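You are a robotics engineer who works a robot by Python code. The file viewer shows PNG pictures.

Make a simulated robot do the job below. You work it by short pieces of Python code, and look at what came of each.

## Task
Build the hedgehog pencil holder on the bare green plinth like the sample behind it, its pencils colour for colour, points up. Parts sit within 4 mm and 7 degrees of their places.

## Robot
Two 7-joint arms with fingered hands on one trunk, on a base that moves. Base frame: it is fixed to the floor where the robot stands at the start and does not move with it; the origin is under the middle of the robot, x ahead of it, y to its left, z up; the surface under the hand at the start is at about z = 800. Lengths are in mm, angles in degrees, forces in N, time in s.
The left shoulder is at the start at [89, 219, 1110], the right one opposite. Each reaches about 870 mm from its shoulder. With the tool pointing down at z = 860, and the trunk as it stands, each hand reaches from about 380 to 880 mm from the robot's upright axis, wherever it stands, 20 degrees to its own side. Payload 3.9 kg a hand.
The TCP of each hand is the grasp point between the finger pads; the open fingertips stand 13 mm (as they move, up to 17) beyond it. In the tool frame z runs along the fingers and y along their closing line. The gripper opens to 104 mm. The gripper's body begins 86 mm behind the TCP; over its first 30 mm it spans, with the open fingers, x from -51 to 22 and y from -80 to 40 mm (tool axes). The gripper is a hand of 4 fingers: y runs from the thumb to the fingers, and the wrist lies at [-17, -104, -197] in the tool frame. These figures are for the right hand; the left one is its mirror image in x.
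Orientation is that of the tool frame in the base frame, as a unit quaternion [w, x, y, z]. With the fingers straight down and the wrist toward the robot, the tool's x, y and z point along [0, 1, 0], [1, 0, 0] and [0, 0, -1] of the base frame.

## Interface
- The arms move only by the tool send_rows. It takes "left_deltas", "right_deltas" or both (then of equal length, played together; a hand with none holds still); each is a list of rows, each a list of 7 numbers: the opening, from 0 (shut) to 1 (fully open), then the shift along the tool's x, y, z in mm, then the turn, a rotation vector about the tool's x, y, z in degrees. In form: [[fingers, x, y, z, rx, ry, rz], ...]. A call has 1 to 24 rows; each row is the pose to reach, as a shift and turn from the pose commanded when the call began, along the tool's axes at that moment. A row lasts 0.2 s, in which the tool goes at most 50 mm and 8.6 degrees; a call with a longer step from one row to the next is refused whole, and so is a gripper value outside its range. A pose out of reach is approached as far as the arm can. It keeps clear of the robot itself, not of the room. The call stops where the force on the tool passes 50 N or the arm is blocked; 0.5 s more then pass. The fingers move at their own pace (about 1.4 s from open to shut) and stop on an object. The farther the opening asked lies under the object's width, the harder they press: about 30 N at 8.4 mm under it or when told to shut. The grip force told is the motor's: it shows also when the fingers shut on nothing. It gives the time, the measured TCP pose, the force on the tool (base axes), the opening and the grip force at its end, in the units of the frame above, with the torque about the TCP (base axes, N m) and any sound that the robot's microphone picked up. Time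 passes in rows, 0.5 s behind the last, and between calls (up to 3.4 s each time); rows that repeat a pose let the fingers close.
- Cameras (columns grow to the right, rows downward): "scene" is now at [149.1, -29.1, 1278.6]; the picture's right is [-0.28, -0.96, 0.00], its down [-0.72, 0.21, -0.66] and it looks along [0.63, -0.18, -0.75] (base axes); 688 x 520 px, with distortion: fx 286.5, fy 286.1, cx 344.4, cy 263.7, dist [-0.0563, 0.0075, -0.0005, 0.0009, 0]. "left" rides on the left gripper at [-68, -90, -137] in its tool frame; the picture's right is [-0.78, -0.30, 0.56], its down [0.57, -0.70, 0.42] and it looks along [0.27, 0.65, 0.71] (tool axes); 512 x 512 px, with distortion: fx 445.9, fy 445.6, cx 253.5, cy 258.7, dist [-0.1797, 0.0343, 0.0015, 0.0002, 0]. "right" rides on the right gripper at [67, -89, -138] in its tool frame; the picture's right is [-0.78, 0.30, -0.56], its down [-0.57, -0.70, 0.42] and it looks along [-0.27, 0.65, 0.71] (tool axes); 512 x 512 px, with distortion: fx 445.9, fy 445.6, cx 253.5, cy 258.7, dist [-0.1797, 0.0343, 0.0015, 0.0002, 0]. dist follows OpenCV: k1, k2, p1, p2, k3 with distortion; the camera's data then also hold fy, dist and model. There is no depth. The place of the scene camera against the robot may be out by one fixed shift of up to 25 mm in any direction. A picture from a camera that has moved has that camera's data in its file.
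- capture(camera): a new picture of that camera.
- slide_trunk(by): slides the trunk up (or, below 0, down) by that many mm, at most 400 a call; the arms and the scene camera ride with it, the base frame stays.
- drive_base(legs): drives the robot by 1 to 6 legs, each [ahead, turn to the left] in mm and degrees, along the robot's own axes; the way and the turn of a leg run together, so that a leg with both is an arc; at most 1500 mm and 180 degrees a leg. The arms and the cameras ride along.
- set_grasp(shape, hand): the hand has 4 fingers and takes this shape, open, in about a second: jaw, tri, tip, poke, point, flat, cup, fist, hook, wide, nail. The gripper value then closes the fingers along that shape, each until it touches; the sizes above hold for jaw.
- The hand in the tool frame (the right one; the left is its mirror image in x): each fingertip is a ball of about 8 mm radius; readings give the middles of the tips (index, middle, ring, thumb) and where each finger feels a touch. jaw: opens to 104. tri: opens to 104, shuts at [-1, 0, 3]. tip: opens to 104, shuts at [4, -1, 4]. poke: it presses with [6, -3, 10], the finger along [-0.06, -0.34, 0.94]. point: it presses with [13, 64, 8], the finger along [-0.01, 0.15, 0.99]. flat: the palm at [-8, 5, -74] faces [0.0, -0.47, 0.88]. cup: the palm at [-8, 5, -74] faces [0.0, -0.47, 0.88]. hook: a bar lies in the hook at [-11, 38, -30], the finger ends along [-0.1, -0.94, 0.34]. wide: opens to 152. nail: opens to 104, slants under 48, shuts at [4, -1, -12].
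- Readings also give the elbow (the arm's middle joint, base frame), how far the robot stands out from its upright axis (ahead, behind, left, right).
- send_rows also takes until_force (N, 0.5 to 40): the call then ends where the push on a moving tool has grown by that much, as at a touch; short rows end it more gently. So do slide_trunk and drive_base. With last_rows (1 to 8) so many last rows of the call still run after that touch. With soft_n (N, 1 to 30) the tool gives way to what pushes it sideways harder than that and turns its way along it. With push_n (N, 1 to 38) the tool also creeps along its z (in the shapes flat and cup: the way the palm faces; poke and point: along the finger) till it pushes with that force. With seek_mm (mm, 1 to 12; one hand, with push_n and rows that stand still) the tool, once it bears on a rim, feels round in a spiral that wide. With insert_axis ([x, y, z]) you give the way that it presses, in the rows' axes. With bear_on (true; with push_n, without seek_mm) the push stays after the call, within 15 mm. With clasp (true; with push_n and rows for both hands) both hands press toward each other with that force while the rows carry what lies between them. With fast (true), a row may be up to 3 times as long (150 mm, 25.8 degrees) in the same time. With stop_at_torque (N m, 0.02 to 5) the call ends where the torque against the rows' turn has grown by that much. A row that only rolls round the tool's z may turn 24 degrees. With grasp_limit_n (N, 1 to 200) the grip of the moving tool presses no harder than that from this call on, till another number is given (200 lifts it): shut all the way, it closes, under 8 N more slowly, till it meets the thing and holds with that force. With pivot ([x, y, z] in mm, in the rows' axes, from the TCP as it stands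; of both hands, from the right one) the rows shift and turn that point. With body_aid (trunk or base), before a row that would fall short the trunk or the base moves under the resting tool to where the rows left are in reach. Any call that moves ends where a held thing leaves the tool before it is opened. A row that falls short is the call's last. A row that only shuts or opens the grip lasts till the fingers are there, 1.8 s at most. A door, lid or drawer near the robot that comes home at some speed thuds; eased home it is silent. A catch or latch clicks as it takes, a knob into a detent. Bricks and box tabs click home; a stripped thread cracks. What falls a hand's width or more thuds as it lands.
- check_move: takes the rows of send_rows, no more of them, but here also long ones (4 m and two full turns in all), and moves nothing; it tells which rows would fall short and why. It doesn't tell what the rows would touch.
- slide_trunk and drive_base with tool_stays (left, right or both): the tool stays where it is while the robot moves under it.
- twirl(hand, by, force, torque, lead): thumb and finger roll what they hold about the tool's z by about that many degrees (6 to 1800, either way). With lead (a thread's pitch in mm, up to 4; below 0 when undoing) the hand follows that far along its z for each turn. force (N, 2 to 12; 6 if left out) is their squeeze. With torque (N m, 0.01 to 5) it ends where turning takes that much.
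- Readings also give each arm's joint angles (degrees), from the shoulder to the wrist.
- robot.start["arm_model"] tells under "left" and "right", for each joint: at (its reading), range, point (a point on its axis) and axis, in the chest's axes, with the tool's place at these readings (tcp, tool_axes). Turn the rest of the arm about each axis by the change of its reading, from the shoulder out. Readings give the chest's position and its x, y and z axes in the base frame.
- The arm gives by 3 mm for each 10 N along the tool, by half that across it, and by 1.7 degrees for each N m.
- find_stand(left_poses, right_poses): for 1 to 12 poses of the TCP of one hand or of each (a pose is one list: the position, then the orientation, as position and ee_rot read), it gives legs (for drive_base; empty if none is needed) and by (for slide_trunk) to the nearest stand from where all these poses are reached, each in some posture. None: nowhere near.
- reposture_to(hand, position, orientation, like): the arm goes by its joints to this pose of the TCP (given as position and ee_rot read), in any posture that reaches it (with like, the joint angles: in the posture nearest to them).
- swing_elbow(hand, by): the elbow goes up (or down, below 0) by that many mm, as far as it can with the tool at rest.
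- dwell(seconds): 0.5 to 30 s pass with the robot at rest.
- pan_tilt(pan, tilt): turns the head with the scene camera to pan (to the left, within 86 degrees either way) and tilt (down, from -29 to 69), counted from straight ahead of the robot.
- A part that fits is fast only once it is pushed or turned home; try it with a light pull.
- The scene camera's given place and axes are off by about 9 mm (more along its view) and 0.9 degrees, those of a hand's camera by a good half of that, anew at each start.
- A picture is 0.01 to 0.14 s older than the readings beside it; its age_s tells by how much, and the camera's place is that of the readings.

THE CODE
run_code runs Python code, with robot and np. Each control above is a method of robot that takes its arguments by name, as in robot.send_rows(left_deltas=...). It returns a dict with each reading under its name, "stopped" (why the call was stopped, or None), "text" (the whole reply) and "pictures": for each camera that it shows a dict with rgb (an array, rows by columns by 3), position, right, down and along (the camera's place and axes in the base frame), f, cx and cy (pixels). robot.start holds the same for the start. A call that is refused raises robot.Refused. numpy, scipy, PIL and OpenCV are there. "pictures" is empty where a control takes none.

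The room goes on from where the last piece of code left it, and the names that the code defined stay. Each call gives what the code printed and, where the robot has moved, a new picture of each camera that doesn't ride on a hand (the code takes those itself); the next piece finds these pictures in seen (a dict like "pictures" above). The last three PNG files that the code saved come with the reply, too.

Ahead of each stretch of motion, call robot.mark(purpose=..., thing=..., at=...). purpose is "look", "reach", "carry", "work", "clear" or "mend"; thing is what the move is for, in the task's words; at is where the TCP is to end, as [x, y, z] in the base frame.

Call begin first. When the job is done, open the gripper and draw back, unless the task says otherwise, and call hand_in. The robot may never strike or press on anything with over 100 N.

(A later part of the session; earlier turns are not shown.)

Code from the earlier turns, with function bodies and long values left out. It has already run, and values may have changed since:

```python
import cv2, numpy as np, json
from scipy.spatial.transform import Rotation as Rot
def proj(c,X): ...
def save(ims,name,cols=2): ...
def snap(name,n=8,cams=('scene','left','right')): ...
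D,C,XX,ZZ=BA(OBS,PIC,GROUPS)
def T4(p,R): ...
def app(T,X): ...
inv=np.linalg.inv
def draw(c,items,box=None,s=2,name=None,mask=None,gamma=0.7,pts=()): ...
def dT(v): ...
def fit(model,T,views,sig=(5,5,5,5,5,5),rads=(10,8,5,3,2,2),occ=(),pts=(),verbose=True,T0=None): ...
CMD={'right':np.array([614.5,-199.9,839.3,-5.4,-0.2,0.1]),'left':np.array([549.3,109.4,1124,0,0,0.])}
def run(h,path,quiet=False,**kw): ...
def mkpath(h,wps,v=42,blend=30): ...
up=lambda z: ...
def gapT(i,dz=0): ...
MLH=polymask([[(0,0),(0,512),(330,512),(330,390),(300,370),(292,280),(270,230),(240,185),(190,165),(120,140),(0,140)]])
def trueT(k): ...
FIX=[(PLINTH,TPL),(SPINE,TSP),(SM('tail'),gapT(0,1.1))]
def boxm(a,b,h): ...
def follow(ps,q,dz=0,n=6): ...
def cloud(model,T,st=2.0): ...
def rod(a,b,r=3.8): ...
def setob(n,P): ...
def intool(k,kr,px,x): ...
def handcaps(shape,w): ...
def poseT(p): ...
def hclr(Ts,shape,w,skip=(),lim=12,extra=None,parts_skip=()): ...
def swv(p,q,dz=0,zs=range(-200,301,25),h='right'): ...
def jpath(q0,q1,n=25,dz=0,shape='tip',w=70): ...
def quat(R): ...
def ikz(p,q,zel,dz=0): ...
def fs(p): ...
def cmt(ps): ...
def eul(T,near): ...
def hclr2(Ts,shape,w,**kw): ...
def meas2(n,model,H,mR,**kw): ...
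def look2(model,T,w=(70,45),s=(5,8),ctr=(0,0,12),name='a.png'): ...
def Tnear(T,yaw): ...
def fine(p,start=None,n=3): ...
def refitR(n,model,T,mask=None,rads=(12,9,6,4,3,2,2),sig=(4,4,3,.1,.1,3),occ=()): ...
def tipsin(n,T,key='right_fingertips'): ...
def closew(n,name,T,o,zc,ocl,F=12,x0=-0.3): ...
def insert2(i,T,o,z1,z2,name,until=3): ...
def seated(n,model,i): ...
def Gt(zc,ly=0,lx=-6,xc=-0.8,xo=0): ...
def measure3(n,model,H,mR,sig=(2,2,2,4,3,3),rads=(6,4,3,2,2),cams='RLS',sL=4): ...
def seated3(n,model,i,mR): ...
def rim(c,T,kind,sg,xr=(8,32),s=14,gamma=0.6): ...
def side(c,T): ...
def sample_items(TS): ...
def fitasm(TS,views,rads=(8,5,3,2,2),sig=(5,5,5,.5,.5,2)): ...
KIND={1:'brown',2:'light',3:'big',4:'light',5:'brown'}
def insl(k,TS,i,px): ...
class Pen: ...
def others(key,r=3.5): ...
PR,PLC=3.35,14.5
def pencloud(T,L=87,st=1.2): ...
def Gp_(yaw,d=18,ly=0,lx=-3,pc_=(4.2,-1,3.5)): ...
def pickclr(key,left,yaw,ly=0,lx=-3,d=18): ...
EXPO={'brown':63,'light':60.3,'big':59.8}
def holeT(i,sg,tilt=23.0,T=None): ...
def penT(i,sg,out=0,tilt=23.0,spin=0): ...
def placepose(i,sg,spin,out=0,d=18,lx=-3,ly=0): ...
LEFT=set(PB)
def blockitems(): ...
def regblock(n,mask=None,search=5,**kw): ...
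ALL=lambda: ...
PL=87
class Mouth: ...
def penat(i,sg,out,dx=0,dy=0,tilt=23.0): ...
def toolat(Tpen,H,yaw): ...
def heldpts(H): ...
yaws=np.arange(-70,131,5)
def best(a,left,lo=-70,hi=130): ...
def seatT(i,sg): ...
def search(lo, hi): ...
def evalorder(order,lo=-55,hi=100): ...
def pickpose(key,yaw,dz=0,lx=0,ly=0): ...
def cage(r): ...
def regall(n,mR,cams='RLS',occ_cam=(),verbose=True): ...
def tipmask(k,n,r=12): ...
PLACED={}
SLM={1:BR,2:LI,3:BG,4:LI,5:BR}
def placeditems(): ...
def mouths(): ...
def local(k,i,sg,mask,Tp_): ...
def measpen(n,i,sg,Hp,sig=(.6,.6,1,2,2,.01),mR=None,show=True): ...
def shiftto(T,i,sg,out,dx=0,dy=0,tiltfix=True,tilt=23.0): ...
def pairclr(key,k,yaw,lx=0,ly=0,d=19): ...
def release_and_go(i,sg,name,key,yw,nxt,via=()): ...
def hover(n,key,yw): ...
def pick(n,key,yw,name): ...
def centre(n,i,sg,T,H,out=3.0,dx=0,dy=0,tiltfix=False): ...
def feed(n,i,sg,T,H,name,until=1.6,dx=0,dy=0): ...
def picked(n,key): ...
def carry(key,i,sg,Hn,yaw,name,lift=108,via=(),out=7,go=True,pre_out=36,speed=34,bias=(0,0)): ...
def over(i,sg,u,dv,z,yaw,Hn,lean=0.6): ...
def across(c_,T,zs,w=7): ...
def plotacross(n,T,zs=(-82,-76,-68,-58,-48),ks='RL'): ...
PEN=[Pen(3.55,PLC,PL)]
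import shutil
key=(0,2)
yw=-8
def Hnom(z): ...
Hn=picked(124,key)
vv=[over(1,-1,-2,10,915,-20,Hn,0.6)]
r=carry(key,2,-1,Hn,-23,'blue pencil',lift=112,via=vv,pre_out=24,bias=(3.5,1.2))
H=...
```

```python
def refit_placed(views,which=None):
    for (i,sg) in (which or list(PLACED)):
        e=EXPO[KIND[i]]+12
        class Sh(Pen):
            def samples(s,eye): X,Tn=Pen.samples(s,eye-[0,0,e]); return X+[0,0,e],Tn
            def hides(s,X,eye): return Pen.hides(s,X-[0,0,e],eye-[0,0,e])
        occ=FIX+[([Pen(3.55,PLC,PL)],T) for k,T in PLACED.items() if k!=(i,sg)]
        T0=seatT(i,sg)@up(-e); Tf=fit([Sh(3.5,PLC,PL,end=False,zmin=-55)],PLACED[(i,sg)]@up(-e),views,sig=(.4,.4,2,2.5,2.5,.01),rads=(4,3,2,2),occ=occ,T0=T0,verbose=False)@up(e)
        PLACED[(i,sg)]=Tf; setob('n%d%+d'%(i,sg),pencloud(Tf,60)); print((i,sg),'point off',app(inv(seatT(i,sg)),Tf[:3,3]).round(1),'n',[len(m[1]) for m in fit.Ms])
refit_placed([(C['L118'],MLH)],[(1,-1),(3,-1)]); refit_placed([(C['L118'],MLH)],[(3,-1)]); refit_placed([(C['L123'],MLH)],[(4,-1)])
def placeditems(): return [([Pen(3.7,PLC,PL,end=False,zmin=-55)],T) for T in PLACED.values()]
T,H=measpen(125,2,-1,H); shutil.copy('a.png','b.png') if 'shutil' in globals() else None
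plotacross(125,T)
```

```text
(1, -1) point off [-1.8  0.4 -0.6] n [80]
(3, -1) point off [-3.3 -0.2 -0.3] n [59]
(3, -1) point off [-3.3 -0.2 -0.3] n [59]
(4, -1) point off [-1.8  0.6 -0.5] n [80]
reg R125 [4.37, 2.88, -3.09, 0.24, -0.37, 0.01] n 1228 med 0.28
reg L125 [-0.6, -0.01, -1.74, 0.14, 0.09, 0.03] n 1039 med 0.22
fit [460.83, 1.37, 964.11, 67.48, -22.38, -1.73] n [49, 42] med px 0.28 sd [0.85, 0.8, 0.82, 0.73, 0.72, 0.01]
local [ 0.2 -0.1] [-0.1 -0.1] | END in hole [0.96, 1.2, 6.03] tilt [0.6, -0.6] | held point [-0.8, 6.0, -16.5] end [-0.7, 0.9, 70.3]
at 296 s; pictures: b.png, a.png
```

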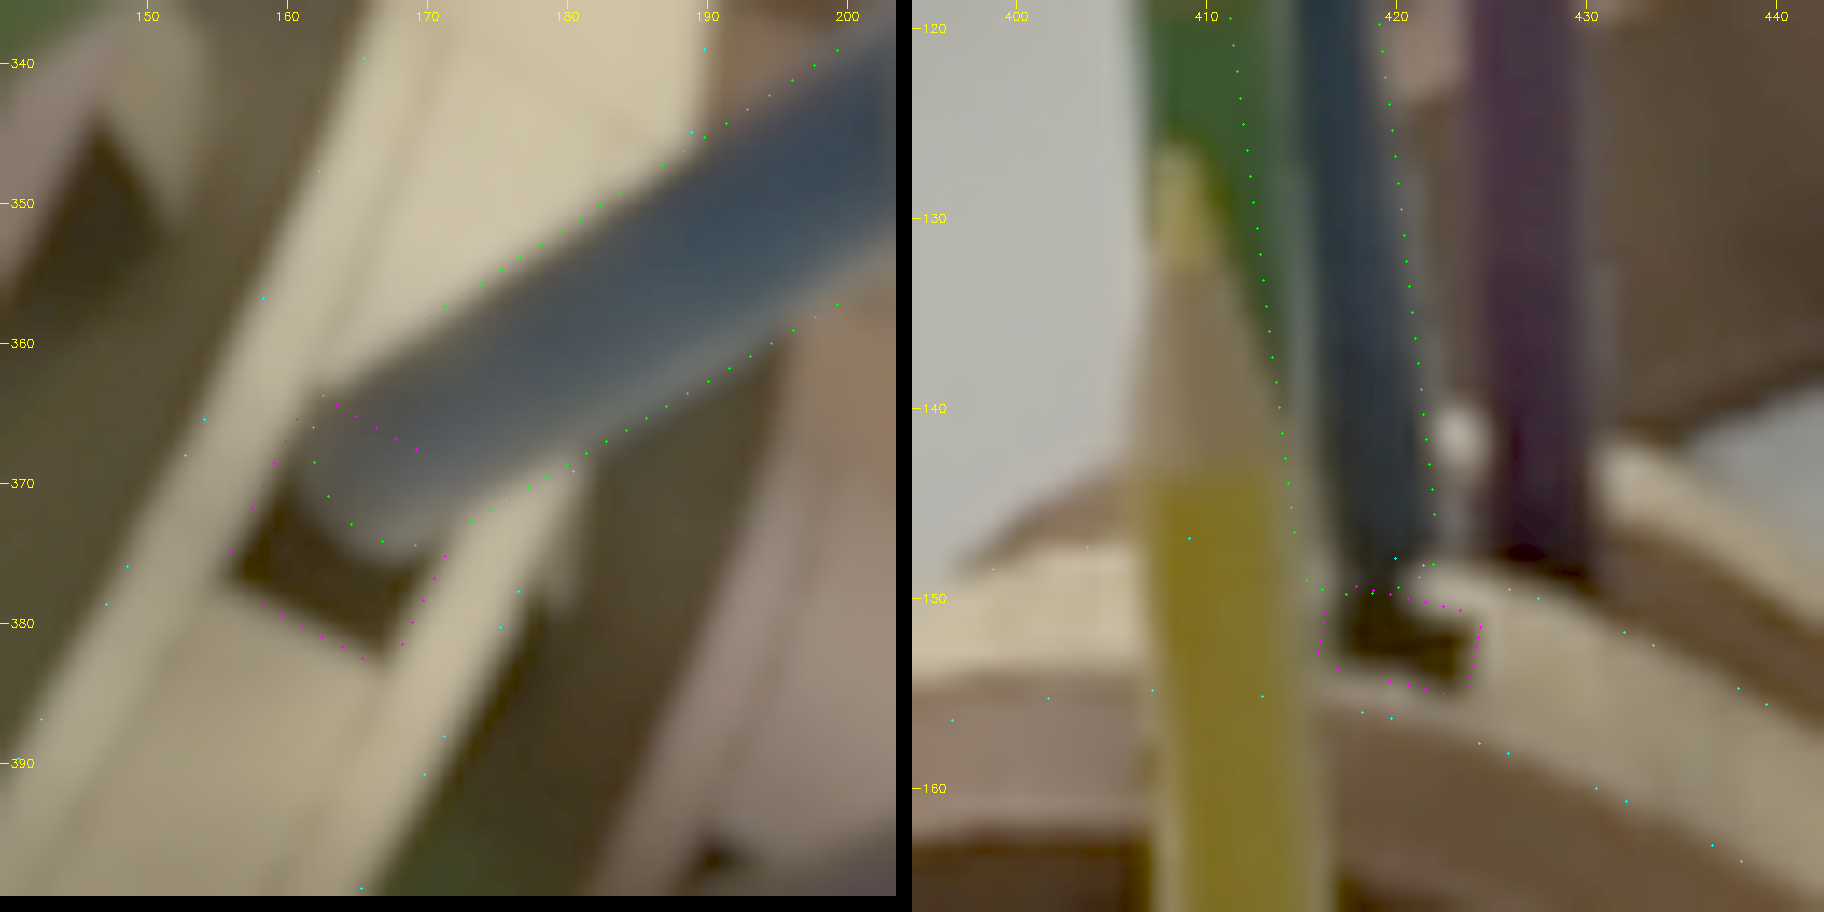

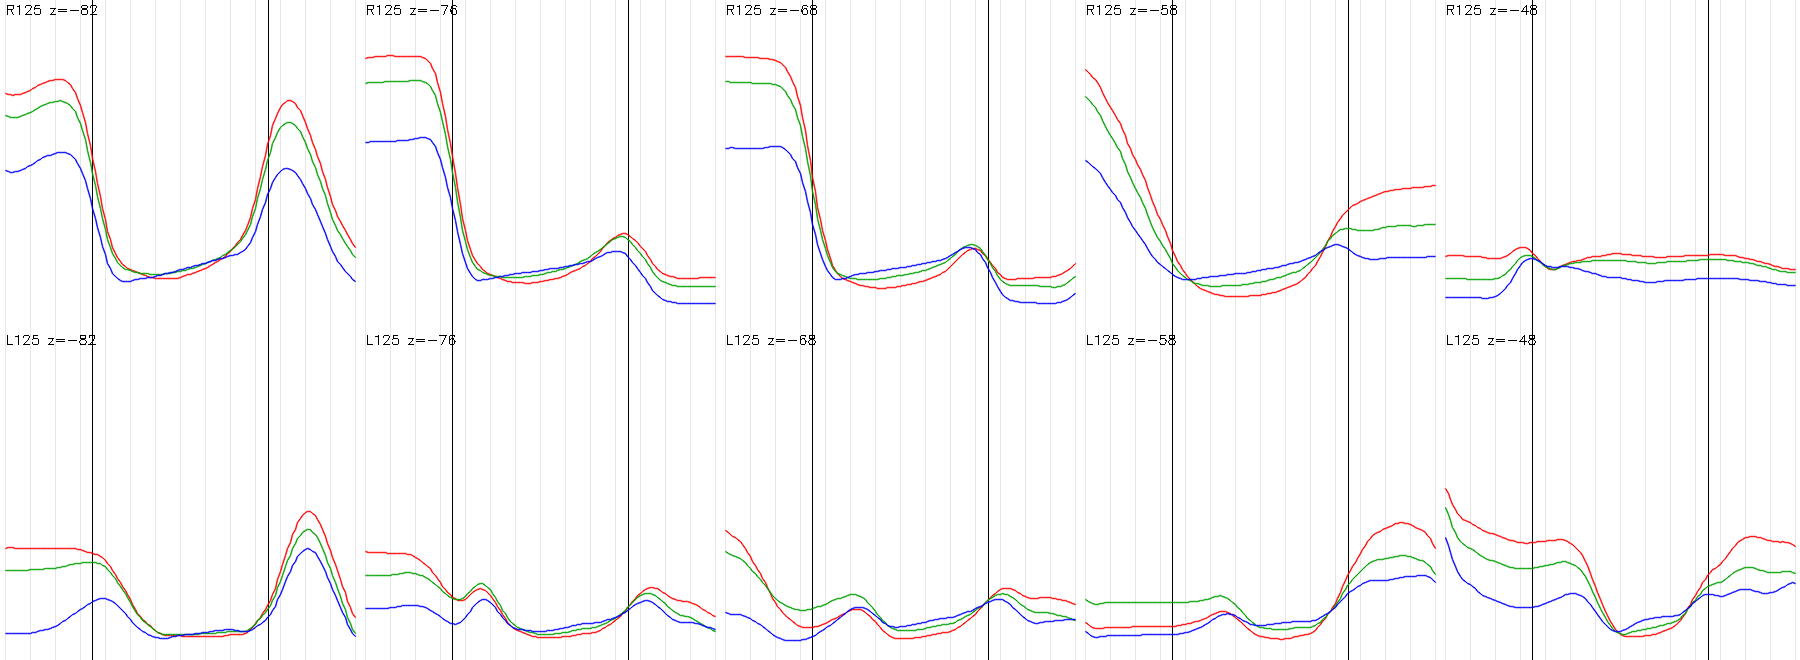

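```python
Ho=holeT(2,-1); T=Ho@T4([-1.05,0.8,0.6],np.eye(3))@inv(Ho)@T; H=inv(trueT('R125'))@T; print(app(inv(Ho)@T,[0,0,-PL]))
t=shiftto(T,2,-1,3.0,tiltfix=False); print((t-CMD['right']).round(2))
r=run('right',mkpath('right',[np.r_[t,0,4]]),until_force=2.5,grasp_limit_n=1.5); cage(r)
snap(126,cams=('right','left')); T,H2=measpen(126,2,-1,H,sig=(.25,.25,.4,.3,.3,.01)); shutil.copy('a.png','b.png'); plotacross(126,T)
```

```text
[-0.1  2.   6.6]
[ 0.7 -2.4 -3.3  0.   0.   0. ]
t 296.3 stop: None | right [467.5, -0.45, 942.11, -23.02, -25.84, 1.44] F [-0.5, 0.0, 0.3] T [-0.02, 0.04, -0.03] open 0.0 grip 2.1 {'right_touch': [[2.1, 6.4, 3.7], [-5.1, 4.9, 4.3], None, [-1.1, 1.2, 2.4]]}
   err [1.14, -0.72, -3.63, -0.02, 0.13, 0.15]
   cage centre [-1.3  4.8] yo 1.9 dy 13.3 spread 19.4 [[2.1, 6.4, 3.7], [-5.1, 4.9, 4.3], None, [-1.1, 1.2, 2.4]]
reg R126 [3.43, 2.32, -2.94, 0.25, -0.38, -0.04] n 1237 med 0.29
reg L126 [-0.59, -0.03, -1.85, 0.14, 0.09, 0.03] n 1032 med 0.23
fit [460.8, -0.48, 961.48, 67.39, -22.43, -1.5] n [46, 37] med px 0.35 sd [0.22, 0.22, 0.37, 0.23, 0.2, 0.01]
local [ 0.2 -0.3] [-0.1 -0.1] | END in hole [0.53, -0.93, 3.36] tilt [0.5, -0.4] | held point [-0.2, 4.9, -17.3] end [-0.3, -0.2, 69.6]
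at 296 s; pictures: scene, b.png, a.png
```

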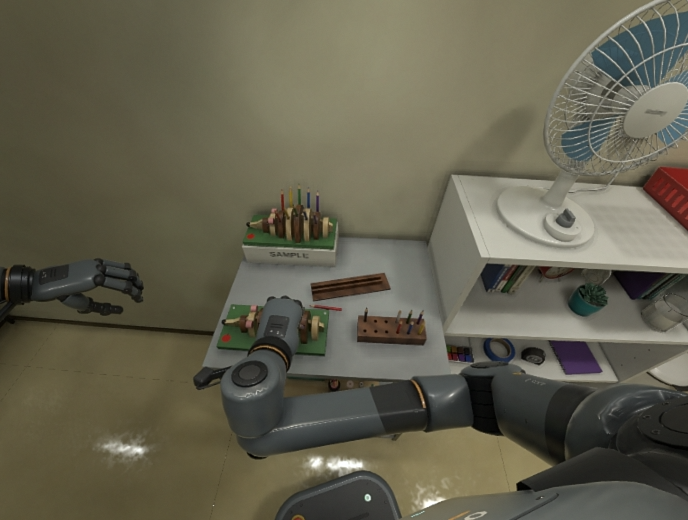

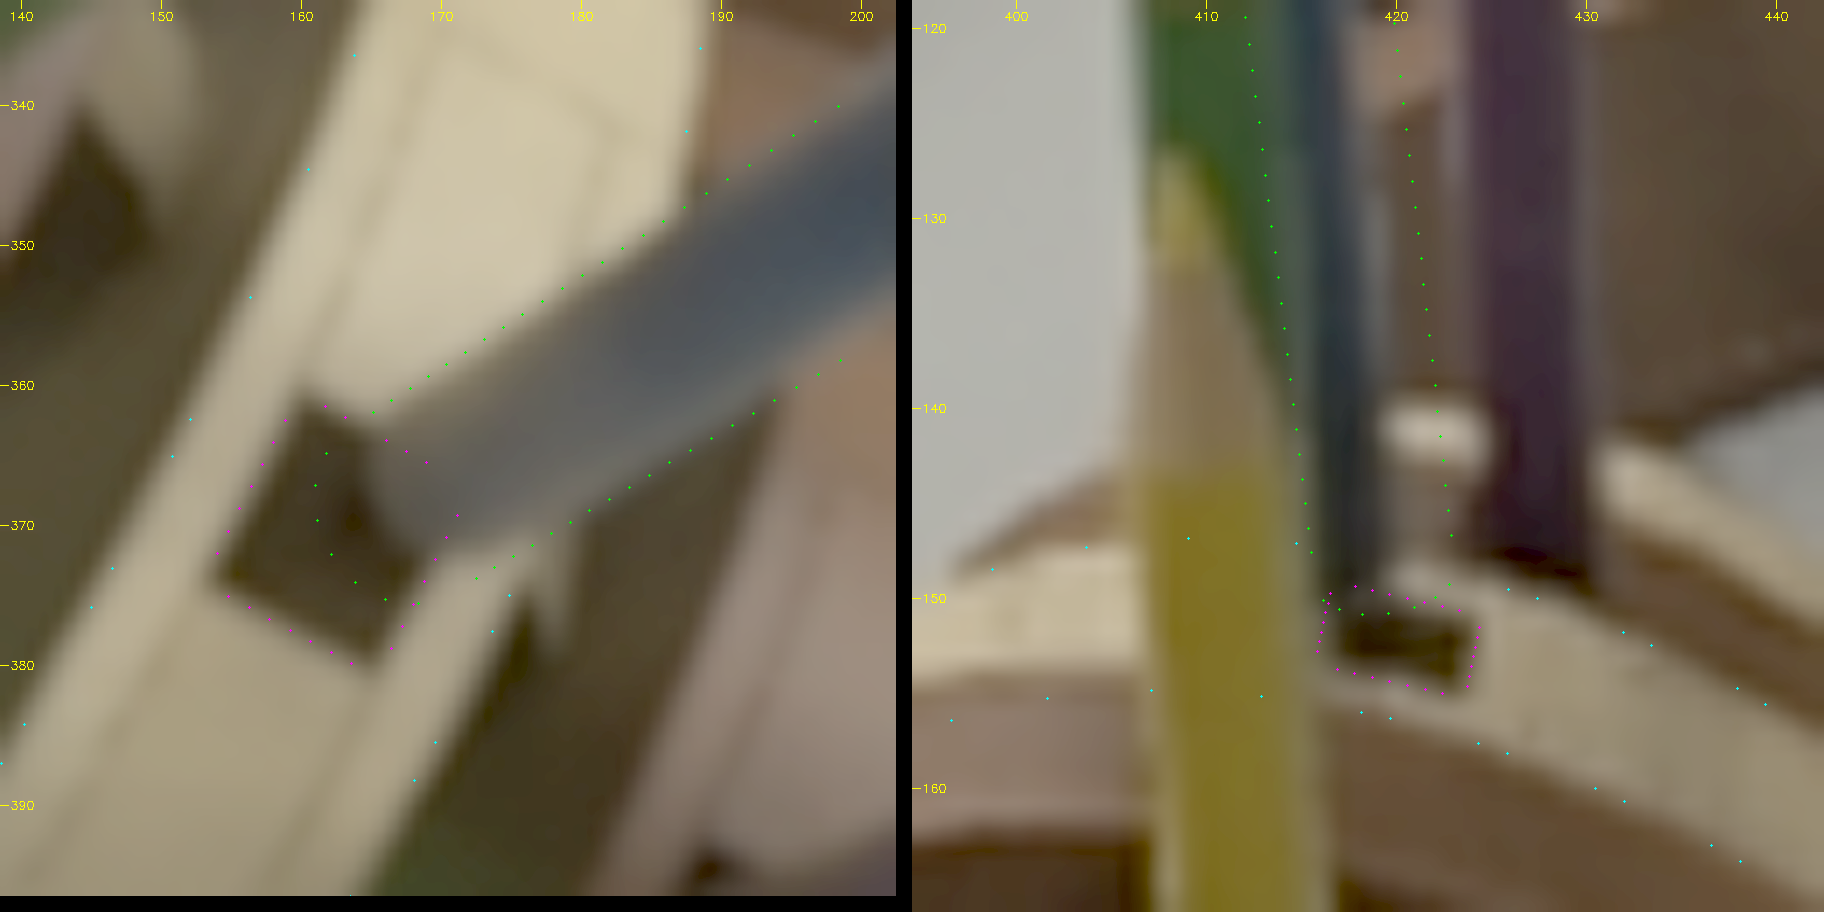

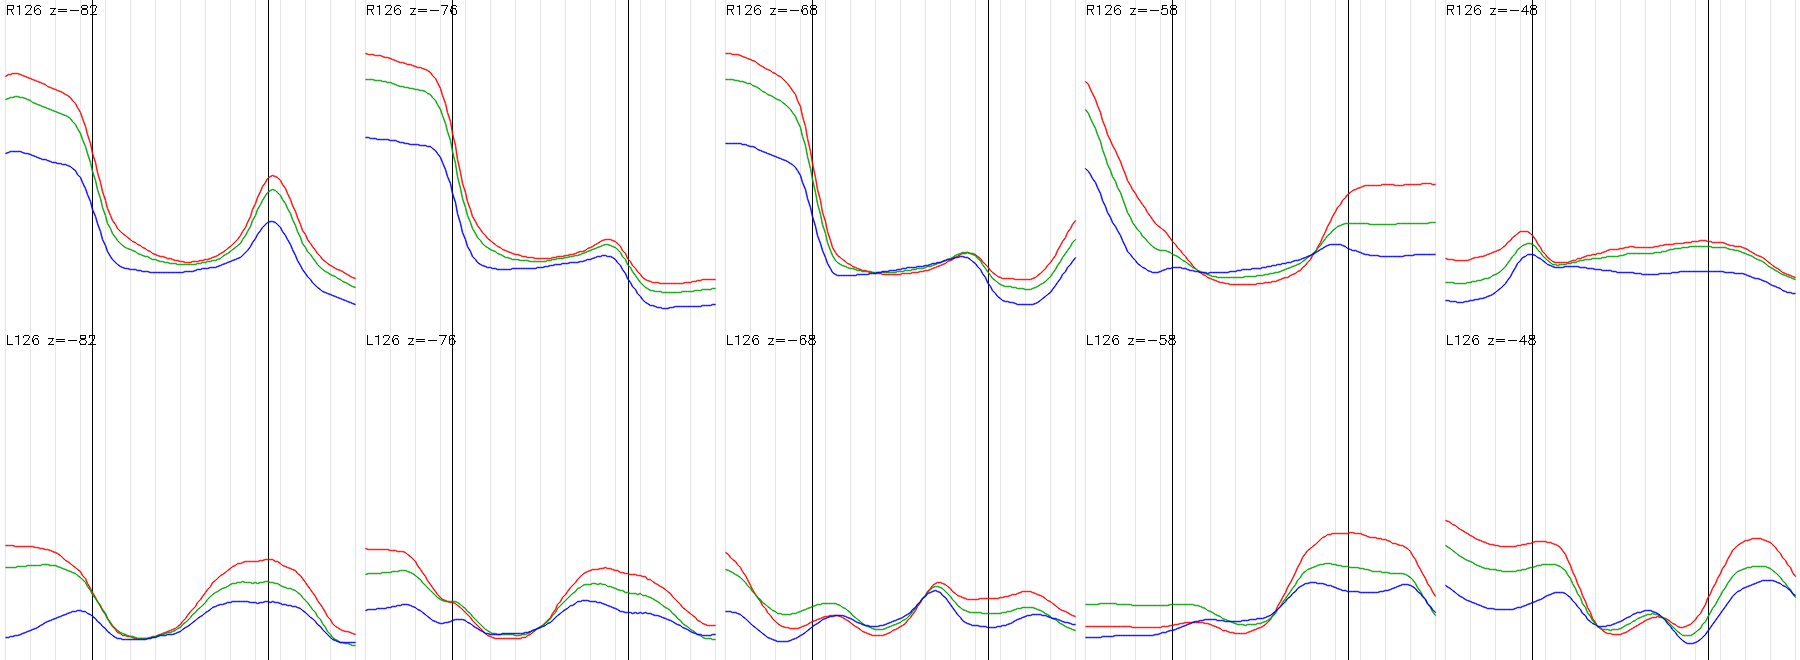

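```python
class PenP(Pen):
    "origin at the pinch, e under the point"
    e=20.5
    def samples(s,eye): X,Tn=Pen.samples(s,eye-[0,0,s.e]); return X+[0,0,s.e],Tn
    def hides(s,X,eye): return Pen.hides(s,X-[0,0,s.e],eye-[0,0,s.e])
PENP=[PenP(3.55,PLC,PL)]
def fitpivot(n,i,sg,Hp,useL=False,sig=(.5,.5,.3,5,5,.01),show=True):
    R_='R%s'%n; T0=trueT(R_)@Hp@up(-20.5); best=None
    for a,b in ((0,0),(2,0),(-2,0),(0,2),(0,-2),(1.5,1.5),(-1.5,-1.5),(1.5,-1.5),(-1.5,1.5)):
        Tn=fit(PENP,T0@dT(np.array([0,0,0,a,b,0.])),measpen.views[:2 if useL else 1],sig=sig,rads=(3,2,2,1.5),occ=FIX+placeditems(),T0=T0,verbose=False)
        if best is None or fit.score>best[0]: best=(fit.score,Tn,fit.med)
    T=best[1]@up(20.5); E=inv(holeT(i,sg))@T; H=inv(trueT(R_))@T
    print('score %.0f med %.2f'%(best[0],best[2]),'END in hole',app(E,[0,0,-PL]).round(2).tolist(),'tilt',np.degrees(E[:2,2]).round(1).tolist(),'| pinch',app(H,[0,0,-20.5]).round(1).tolist(),'end',app(H,[0,0,-PL]).round(1).tolist())
    if show:
        ims=[]
        for (c_,m),w,s in zip(measpen.views,(32,24),(14,19)):
            u=proj(c_,app(holeT(i,sg),[0,0,10]))[0].astype(int)
            ims.append(draw(c_,[(PEN,T),([Mouth(KIND[i],sg)],gapT(i,1.2)),(SLM[i],gapT(i,1.2))],(u[0]-w,u[1]-w,u[0]+w,u[1]+w),s,None,m,gamma=0.5))
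        save(ims,'b.png',2); plotacross(n,T)
    return T,H
T,H3=fitpivot(126,2,-1,H)
```

```text
score 28 med 0.13 END in hole [2.92, -2.51, 3.32] tilt [-1.6, 1.0] | pinch [-0.2, 3.7, 3.3] end [-1.8, 2.3, 69.7]
at 296 s; pictures: b.png, a.png
```

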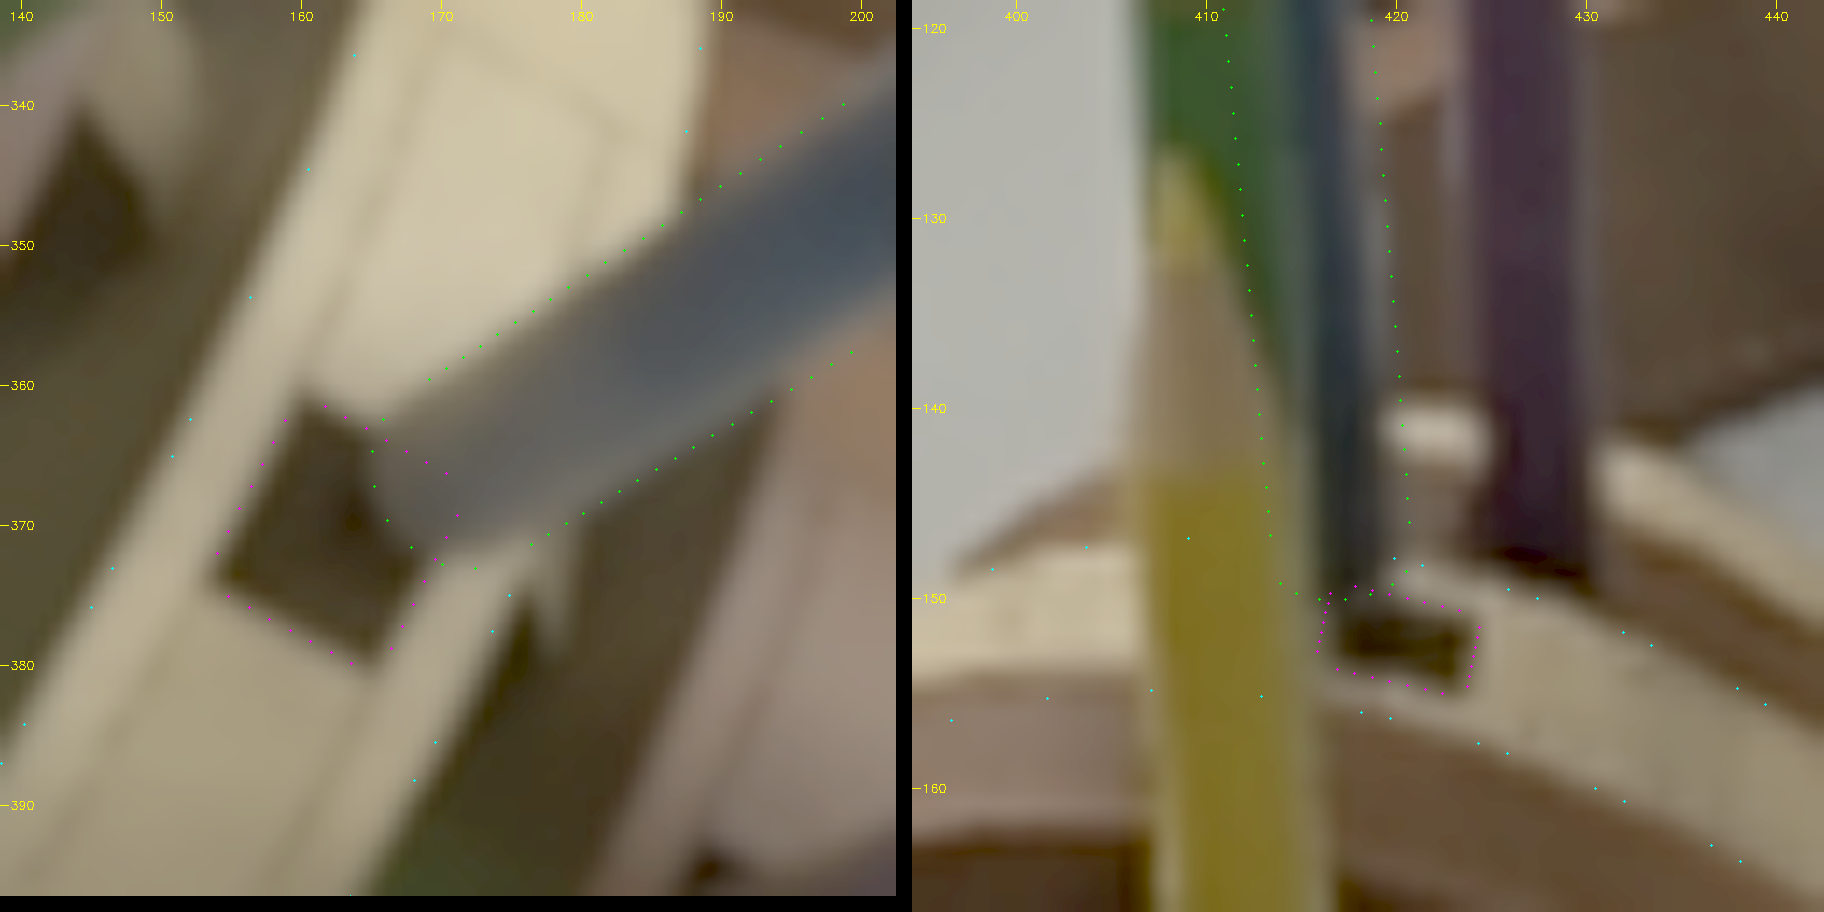

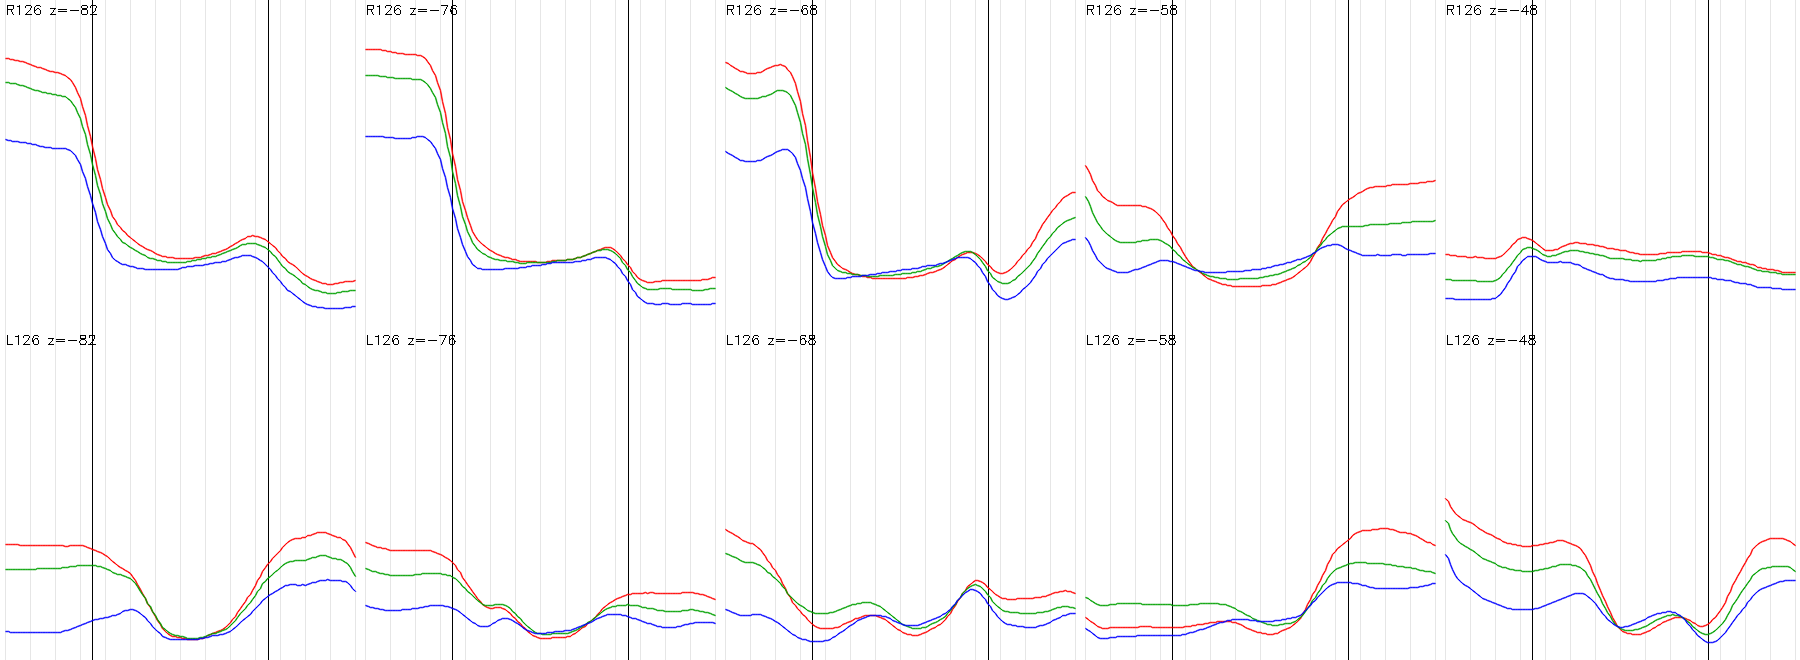

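```python
t=shiftto(T,2,-1,3.3,tiltfix=False); print((t-CMD['right']).round(2))
r=run('right',mkpath('right',[np.r_[t,0,4]]),until_force=2.5); cage(r)
snap(127,cams=('right','left')); measpen(127,2,-1,H3,show=False); T,H=fitpivot(127,2,-1,H3)
```

```text
[-1.7  3.3 -1.2  0.   0.   0. ]
t 296.9 stop: None | right [465.48, 3.4, 940.34, -22.95, -25.82, 1.38] F [0.7, -0.3, 0.3] T [0.0, 0.01, 0.0] open 0.0 grip 1.6 {'right_touch': [[2.3, 5.6, 3.6], [-4.5, 4.4, 3.9], None, [-1.3, 0.8, 3.0]]}
   err [0.78, -0.15, -4.25, 0.05, 0.14, 0.09]
   cage centre [-1.   4.3] yo 2.5 dy 13.3 spread 19.4 [[2.3, 5.6, 3.6], [-4.5, 4.4, 3.9], None, [-1.3, 0.8, 3.0]]
reg R127 [3.79, 1.88, -2.43, 0.23, -0.4, 0.06] n 1225 med 0.30
reg L127 [-0.67, -0.09, -1.81, 0.14, 0.09, 0.03] n 1034 med 0.23
fit [459.85, 2.98, 958.78, 66.7, -24.75, 0.08] n [47, 48] med px 0.27 sd [0.87, 0.77, 0.8, 0.72, 0.71, 0.01]
local [ 0.2 -0.1] [-0.2 -0. ] | END in hole [0.97, -0.8, 1.75] tilt [-1.7, 1.5] | held point [-0.0, 5.0, -16.0] end [-2.8, 3.4, 70.9]
score 31 med 0.19 END in hole [-0.36, 0.02, 2.85] tilt [-1.4, 1.2] | pinch [-0.2, 3.7, 3.3] end [-2.1, 2.1, 69.7]
at 297 s; pictures: scene, b.png, a.png
```

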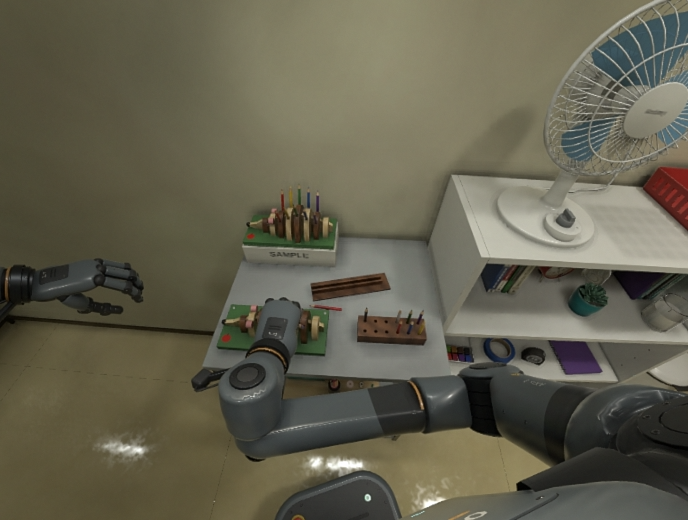

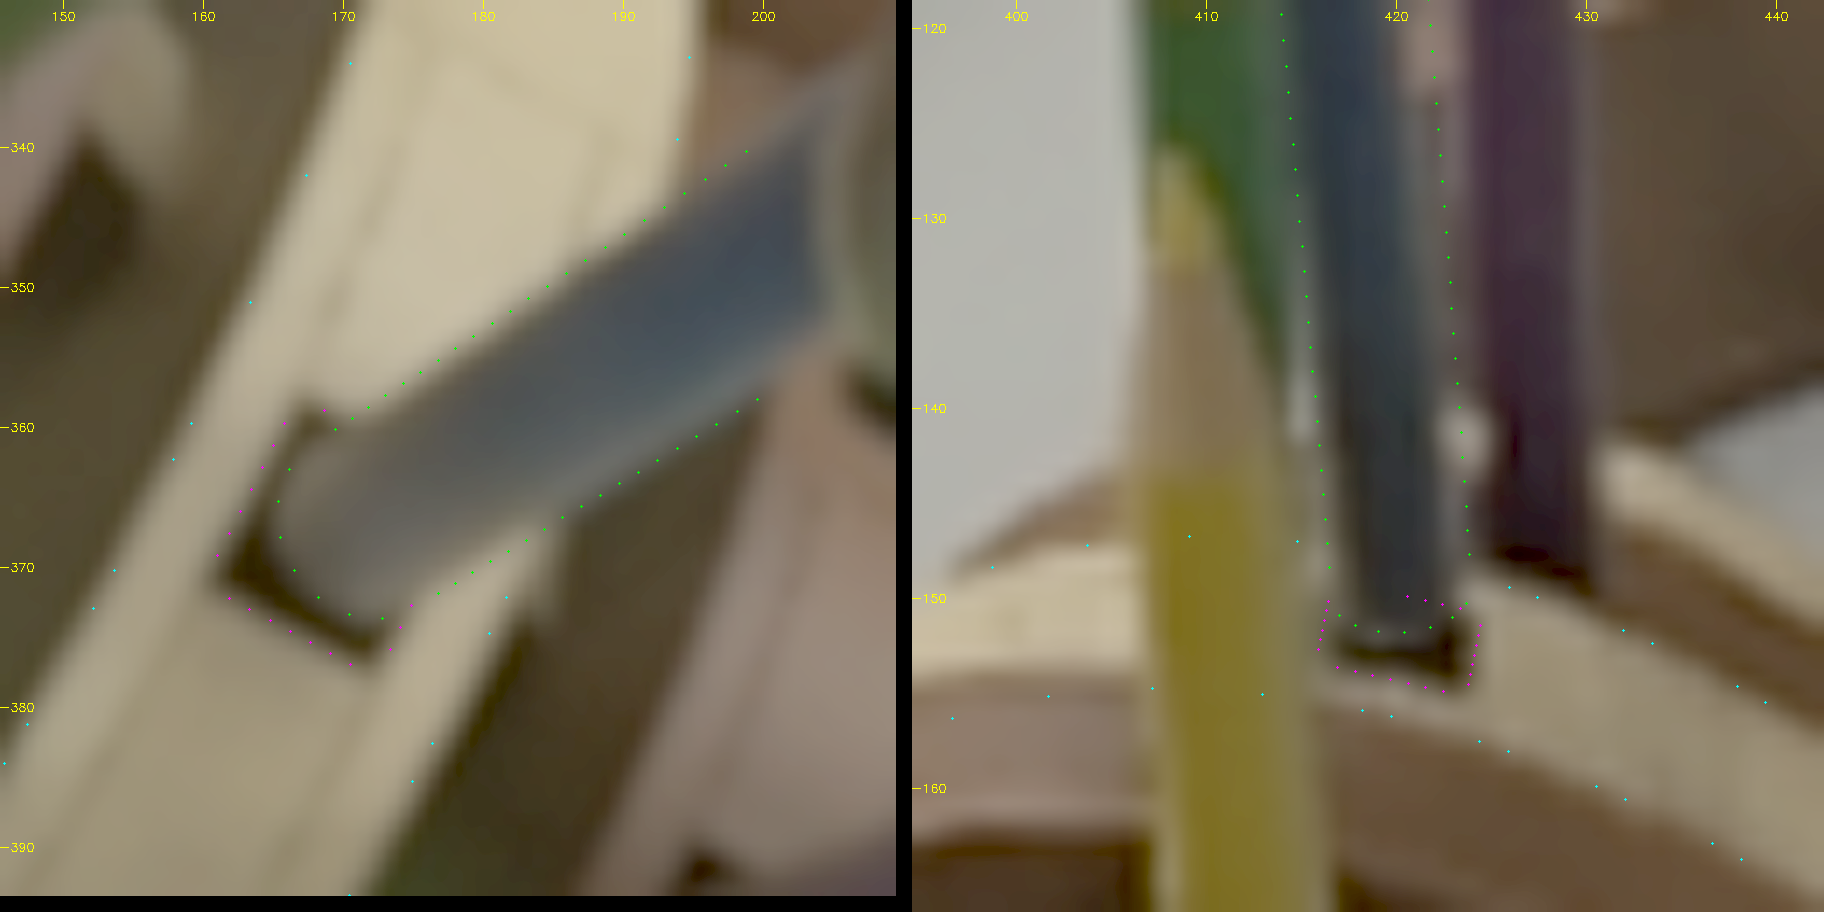

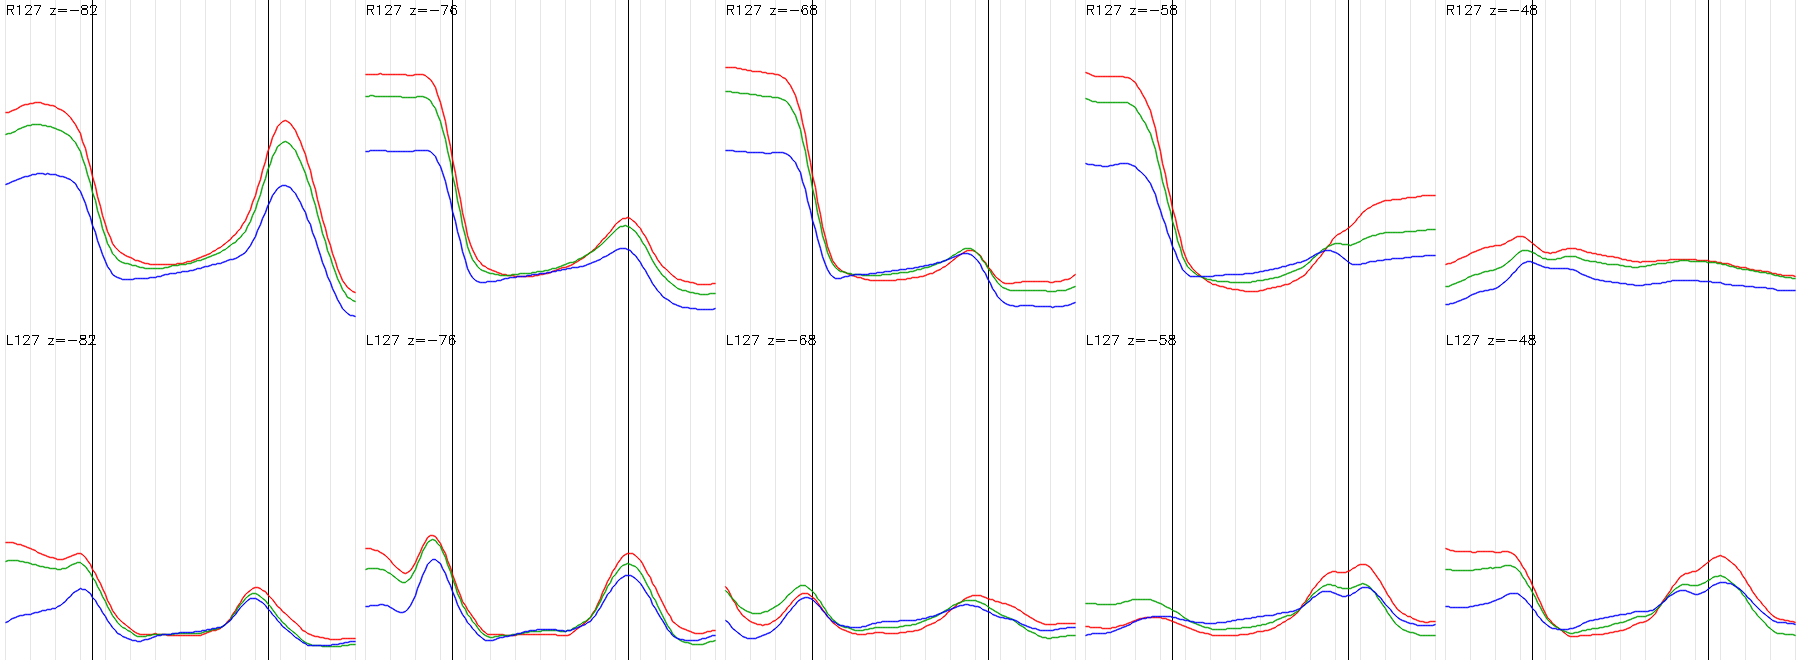

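```python
T,H=feed(128,2,-1,T,H,'blue pencil',dx=-0.3,dy=0.2)
```

```text
{'n3-1:idxtip': 4.3}
t 299.8 stop: None | right [477.16, -1.8, 913.16, -22.55, -24.77, 2.08] F [0.3, -0.1, 0.7] T [0.01, 0.03, 0.03] open 0.0 grip 1.4 {'right_touch': [[2.2, 6.8, 3.7], [-4.9, 4.1, 3.9], None, [-1.4, 0.6, 3.2]]}
   err [-0.19, 0.65, -3.18, 0.02, -0.25, -0.26]
   cage centre [-1.   4.4] yo 2.4 dy 13.3 spread 19.4 [[2.2, 6.8, 3.7], [-4.9, 4.1, 3.9], None, [-1.4, 0.6, 3.2]]
axial force 0.5 floor at -26.700000000000003
reg R128 [4.1, 2.38, -1.95, 0.27, -0.49, -0.06] n 1084 med 0.35
reg L128 [-0.66, -0.02, -1.82, 0.15, 0.1, 0.03] n 1035 med 0.23
fit [470.75, -2.47, 931.87, 67.16, -23.66, -0.34] n [4, 23] med px 0.38 sd [0.56, 0.54, 1.0, 0.79, 0.78, 0.01]
local [0.2 0.1] [ 0.2 -0. ] | END in hole [-0.01, -1.24, -27.8] tilt [-0.7, 0.8] | held point [0.3, 4.2, -17.2] end [-2.9, 2.7, 69.7]
at 300 s; pictures: scene, a.png
```

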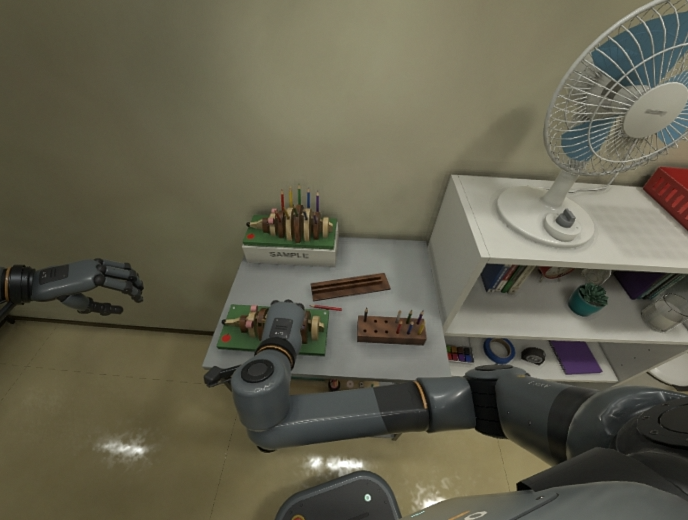

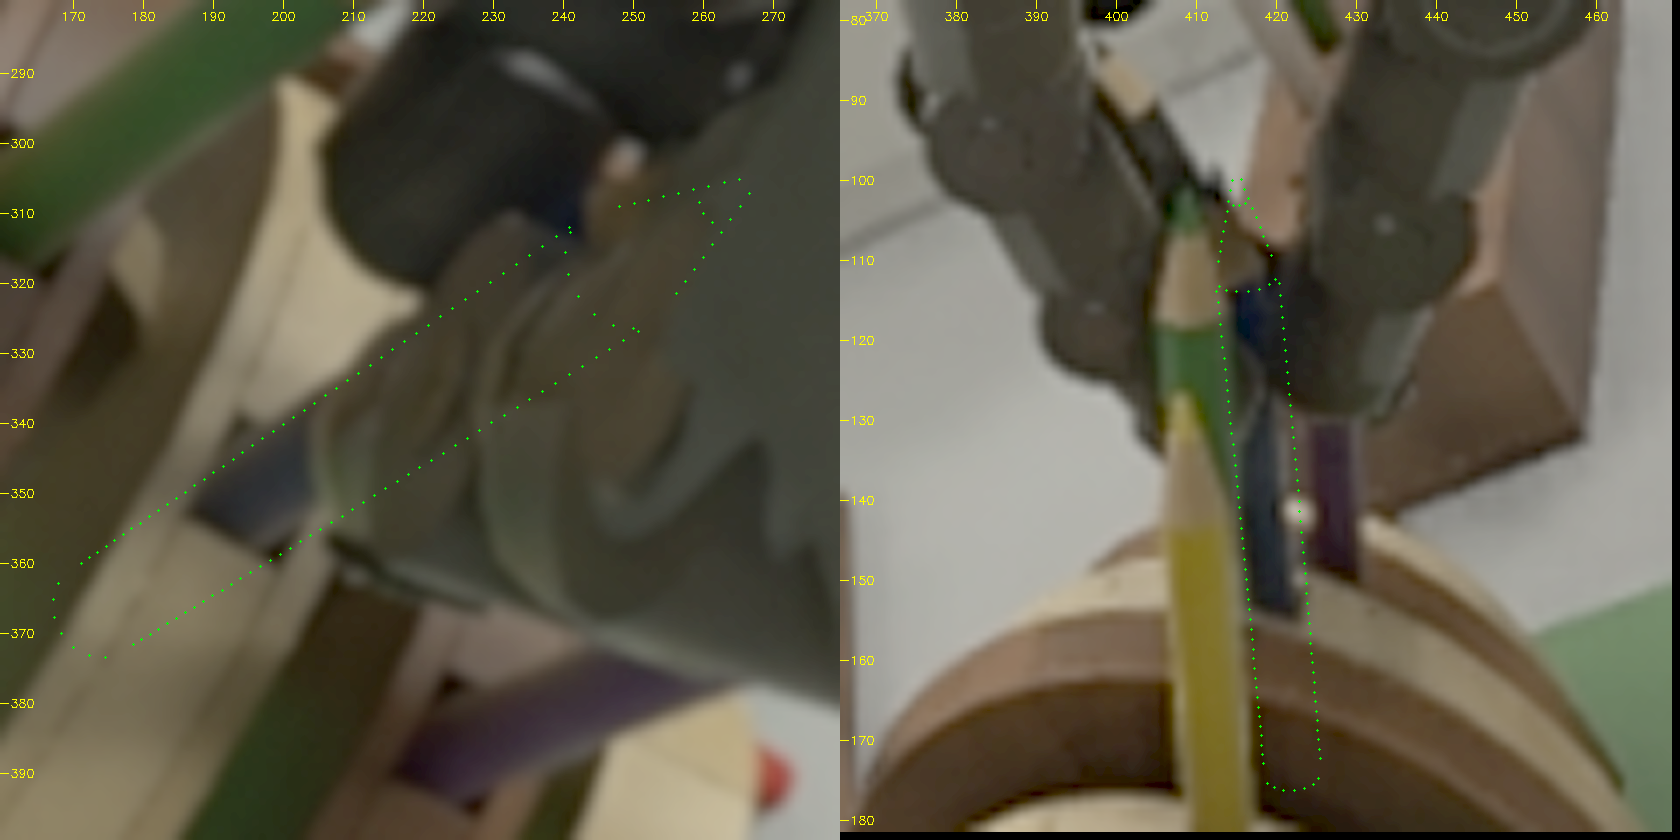

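```python
keys=sorted(LEFT); CL={(a,b):np.array([pairclr(a,b,y,d=20)[0] for y in yaws]) for a in keys for b in keys if a!=b and abs(a[1]-b[1])<=2}
evalorder([(0,3),(1,5),(0,5),(1,4),(0,4)],-70,130)
print(); evalorder([(0,3),(0,4),(1,4),(1,5),(0,5)],-70,130)
need=[k for k in keys if k not in((1,0),(1,3))]; print(search(-55,60))
```

```text
(0, 3) red [(40, 3.1), (130, 3.3)]
(1, 5) purple [(-50, 3.3)]
(0, 5) yellow [(-65, 4.5), (-60, 5.9), (-55, 7.3), (-50, 8.7), (-45, 10.1), (-40, 10.8), (-35, 8.8), (-30, 6.8), (-25, 5.0), (-20, 3.3)]
(1, 4) green [(-65, 4.5), (-60, 5.9), (-55, 6.1), (-50, 4.2)]
(0, 4) blue [(-70, 19.2), (-65, 18.0), (-60, 16.8), (-55, 15.7), (-50, 14.6), (-45, 13.0), (-40, 10.8), (-35, 8.8), (-30, 6.8), (-25, 5.0), (-20, 3.3), (15, 3.1), (20, 5.5), (25, 4.0), (60, 4.0), (65, 5.5), (70, 7.1), (75, 9.0), (80, 10.9), (85, 12.9), (90, 13.2), (95, 13.3), (100, 13.6), (105, 13.6), (110, 13.6), (115, 13.6), (120, 13.9), (125, 14.5), (130, 15.4)]

(0, 3) red [(40, 3.1), (130, 3.3)]
(0, 4) blue [(130, 3.3)]
(1, 4) green [(-45, 3.1), (-40, 4.1), (-35, 5.2), (-30, 6.3), (-25, 7.5), (-20, 7.7), (-15, 6.4), (-10, 5.1), (-5, 3.9)]
(1, 5) purple [(-70, 11.3), (-65, 9.8), (-60, 8.1), (-55, 6.1), (-50, 4.2), (20, 4.4), (25, 6.1), (30, 7.6), (35, 9.0), (40, 10.4), (45, 10.8), (50, 10.6), (55, 11.1), (60, 12.1), (65, 10.8), (70, 9.5), (75, 8.2), (80, 7.0), (85, 5.8), (90, 4.7), (95, 3.7)]
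(0, 5) yellow [(-70, 30.0), (-65, 30.0), (-60, 30.0), (-55, 30.0), (-50, 30.0), (-45, 30.0), (-40, 30.0), (-35, 30.0), (-30, 30.0), (-25, 29.9), (-20, 28.0), (-15, 26.3), (-10, 24.7), (-5, 23.1), (0, 20.9), (5, 19.1), (10, 17.7), (15, 16.7), (20, 16.4), (25, 16.6), (30, 17.4), (35, 18.7), (40, 20.5), (45, 20.0), (50, 19.0), (55, 18.4), (60, 18.4), (65, 19.0), (70, 20.0), (75, 21.5), (80, 20.3), (85, 19.4), (90, 19.0), (95, 19.3), (100, 20.2), (105, 21.6), (110, 23.5), (115, 24.9), (120, 26.0), (125, 26.7), (130, 27.1)]
(np.float64(3.3), np.float64(30.632144423677445), (((1, 5), 'purple', -50, 3.3), ((0, 5), 'yellow', -40, 10.8), ((1, 4), 'green', -50, 3.3), ((0, 4), 'blue', -40, 10.8), ((0, 3), 'red', 60, 8.2)))
at 300 s; pictures: none, as the robot has not moved
```

```python
print([(y,[round(pairclr((0,3),b,y,d=20)[0],1) for b in ((0,4),(1,3),(1,4))]) for y in (37,39,41,43,45)])
key=(0,3); yw=41
r=release_and_go(2,-1,'blue pencil',key,yw,'red pencil')
if r: hover(129,key,yw)
```

```text
[(37, [np.float64(4.2), np.float64(3.1), np.float64(14.1)]), (39, [np.float64(3.5), np.float64(3.7), np.float64(14.4)]), (41, [np.float64(2.7), np.float64(4.2), np.float64(14.7)]), (43, [np.float64(1.9), np.float64(4.7), np.float64(15.1)]), (45, [np.float64(1.2), np.float64(5.1), np.float64(15.5)])]
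14 {'p03:idxtip': 12.0, 'p03:midtip': 11.3}
    every row is in reach
t 300.8 stop: None | right [477.37, -1.73, 912.98, -22.53, -24.74, 2.1] F [0.4, -0.1, -0.6] T [-0.04, 0.0, 0.01] open 10.4 grip 0.1 {'right_mean force': [-0.17, -0.05, 0.2]}
[[8.6, 12.4, 4.5], [-11.5, 13.6, 3.7], [-30.1, -7.3, -53.8], [0.8, -13.6, 2.6]]
t 304.0 stop: None | right [425.13, -245.37, 907.8, 41.2, 0.18, 0.02] F [0.1, 0.2, -0.6] T [0.01, 0.03, -0.02] open 10.4 grip 0.0 {}
   err [0.95, 2.02, -2.11, 0.2, 0.18, 0.02]
[[8.6, 12.4, 4.5], [-10.6, 12.3, 3.7], [-30.1, -7.3, -53.8], [0.8, -13.6, 2.6]]
reg R129 [1.97, -0.39, -1.28, -0.09, -0.1, 0.02] n 635 med 0.39
[ 425.5 -246.2  909.7   41.2    0.3    0.1] [ 424.2 -247.4  909.9   41.     0.     0. ]
reg L129 [-0.64, -0.04, -1.77, 0.14, 0.09, 0.03] n 1033 med 0.24
at 304 s; pictures: scene, a.png
```

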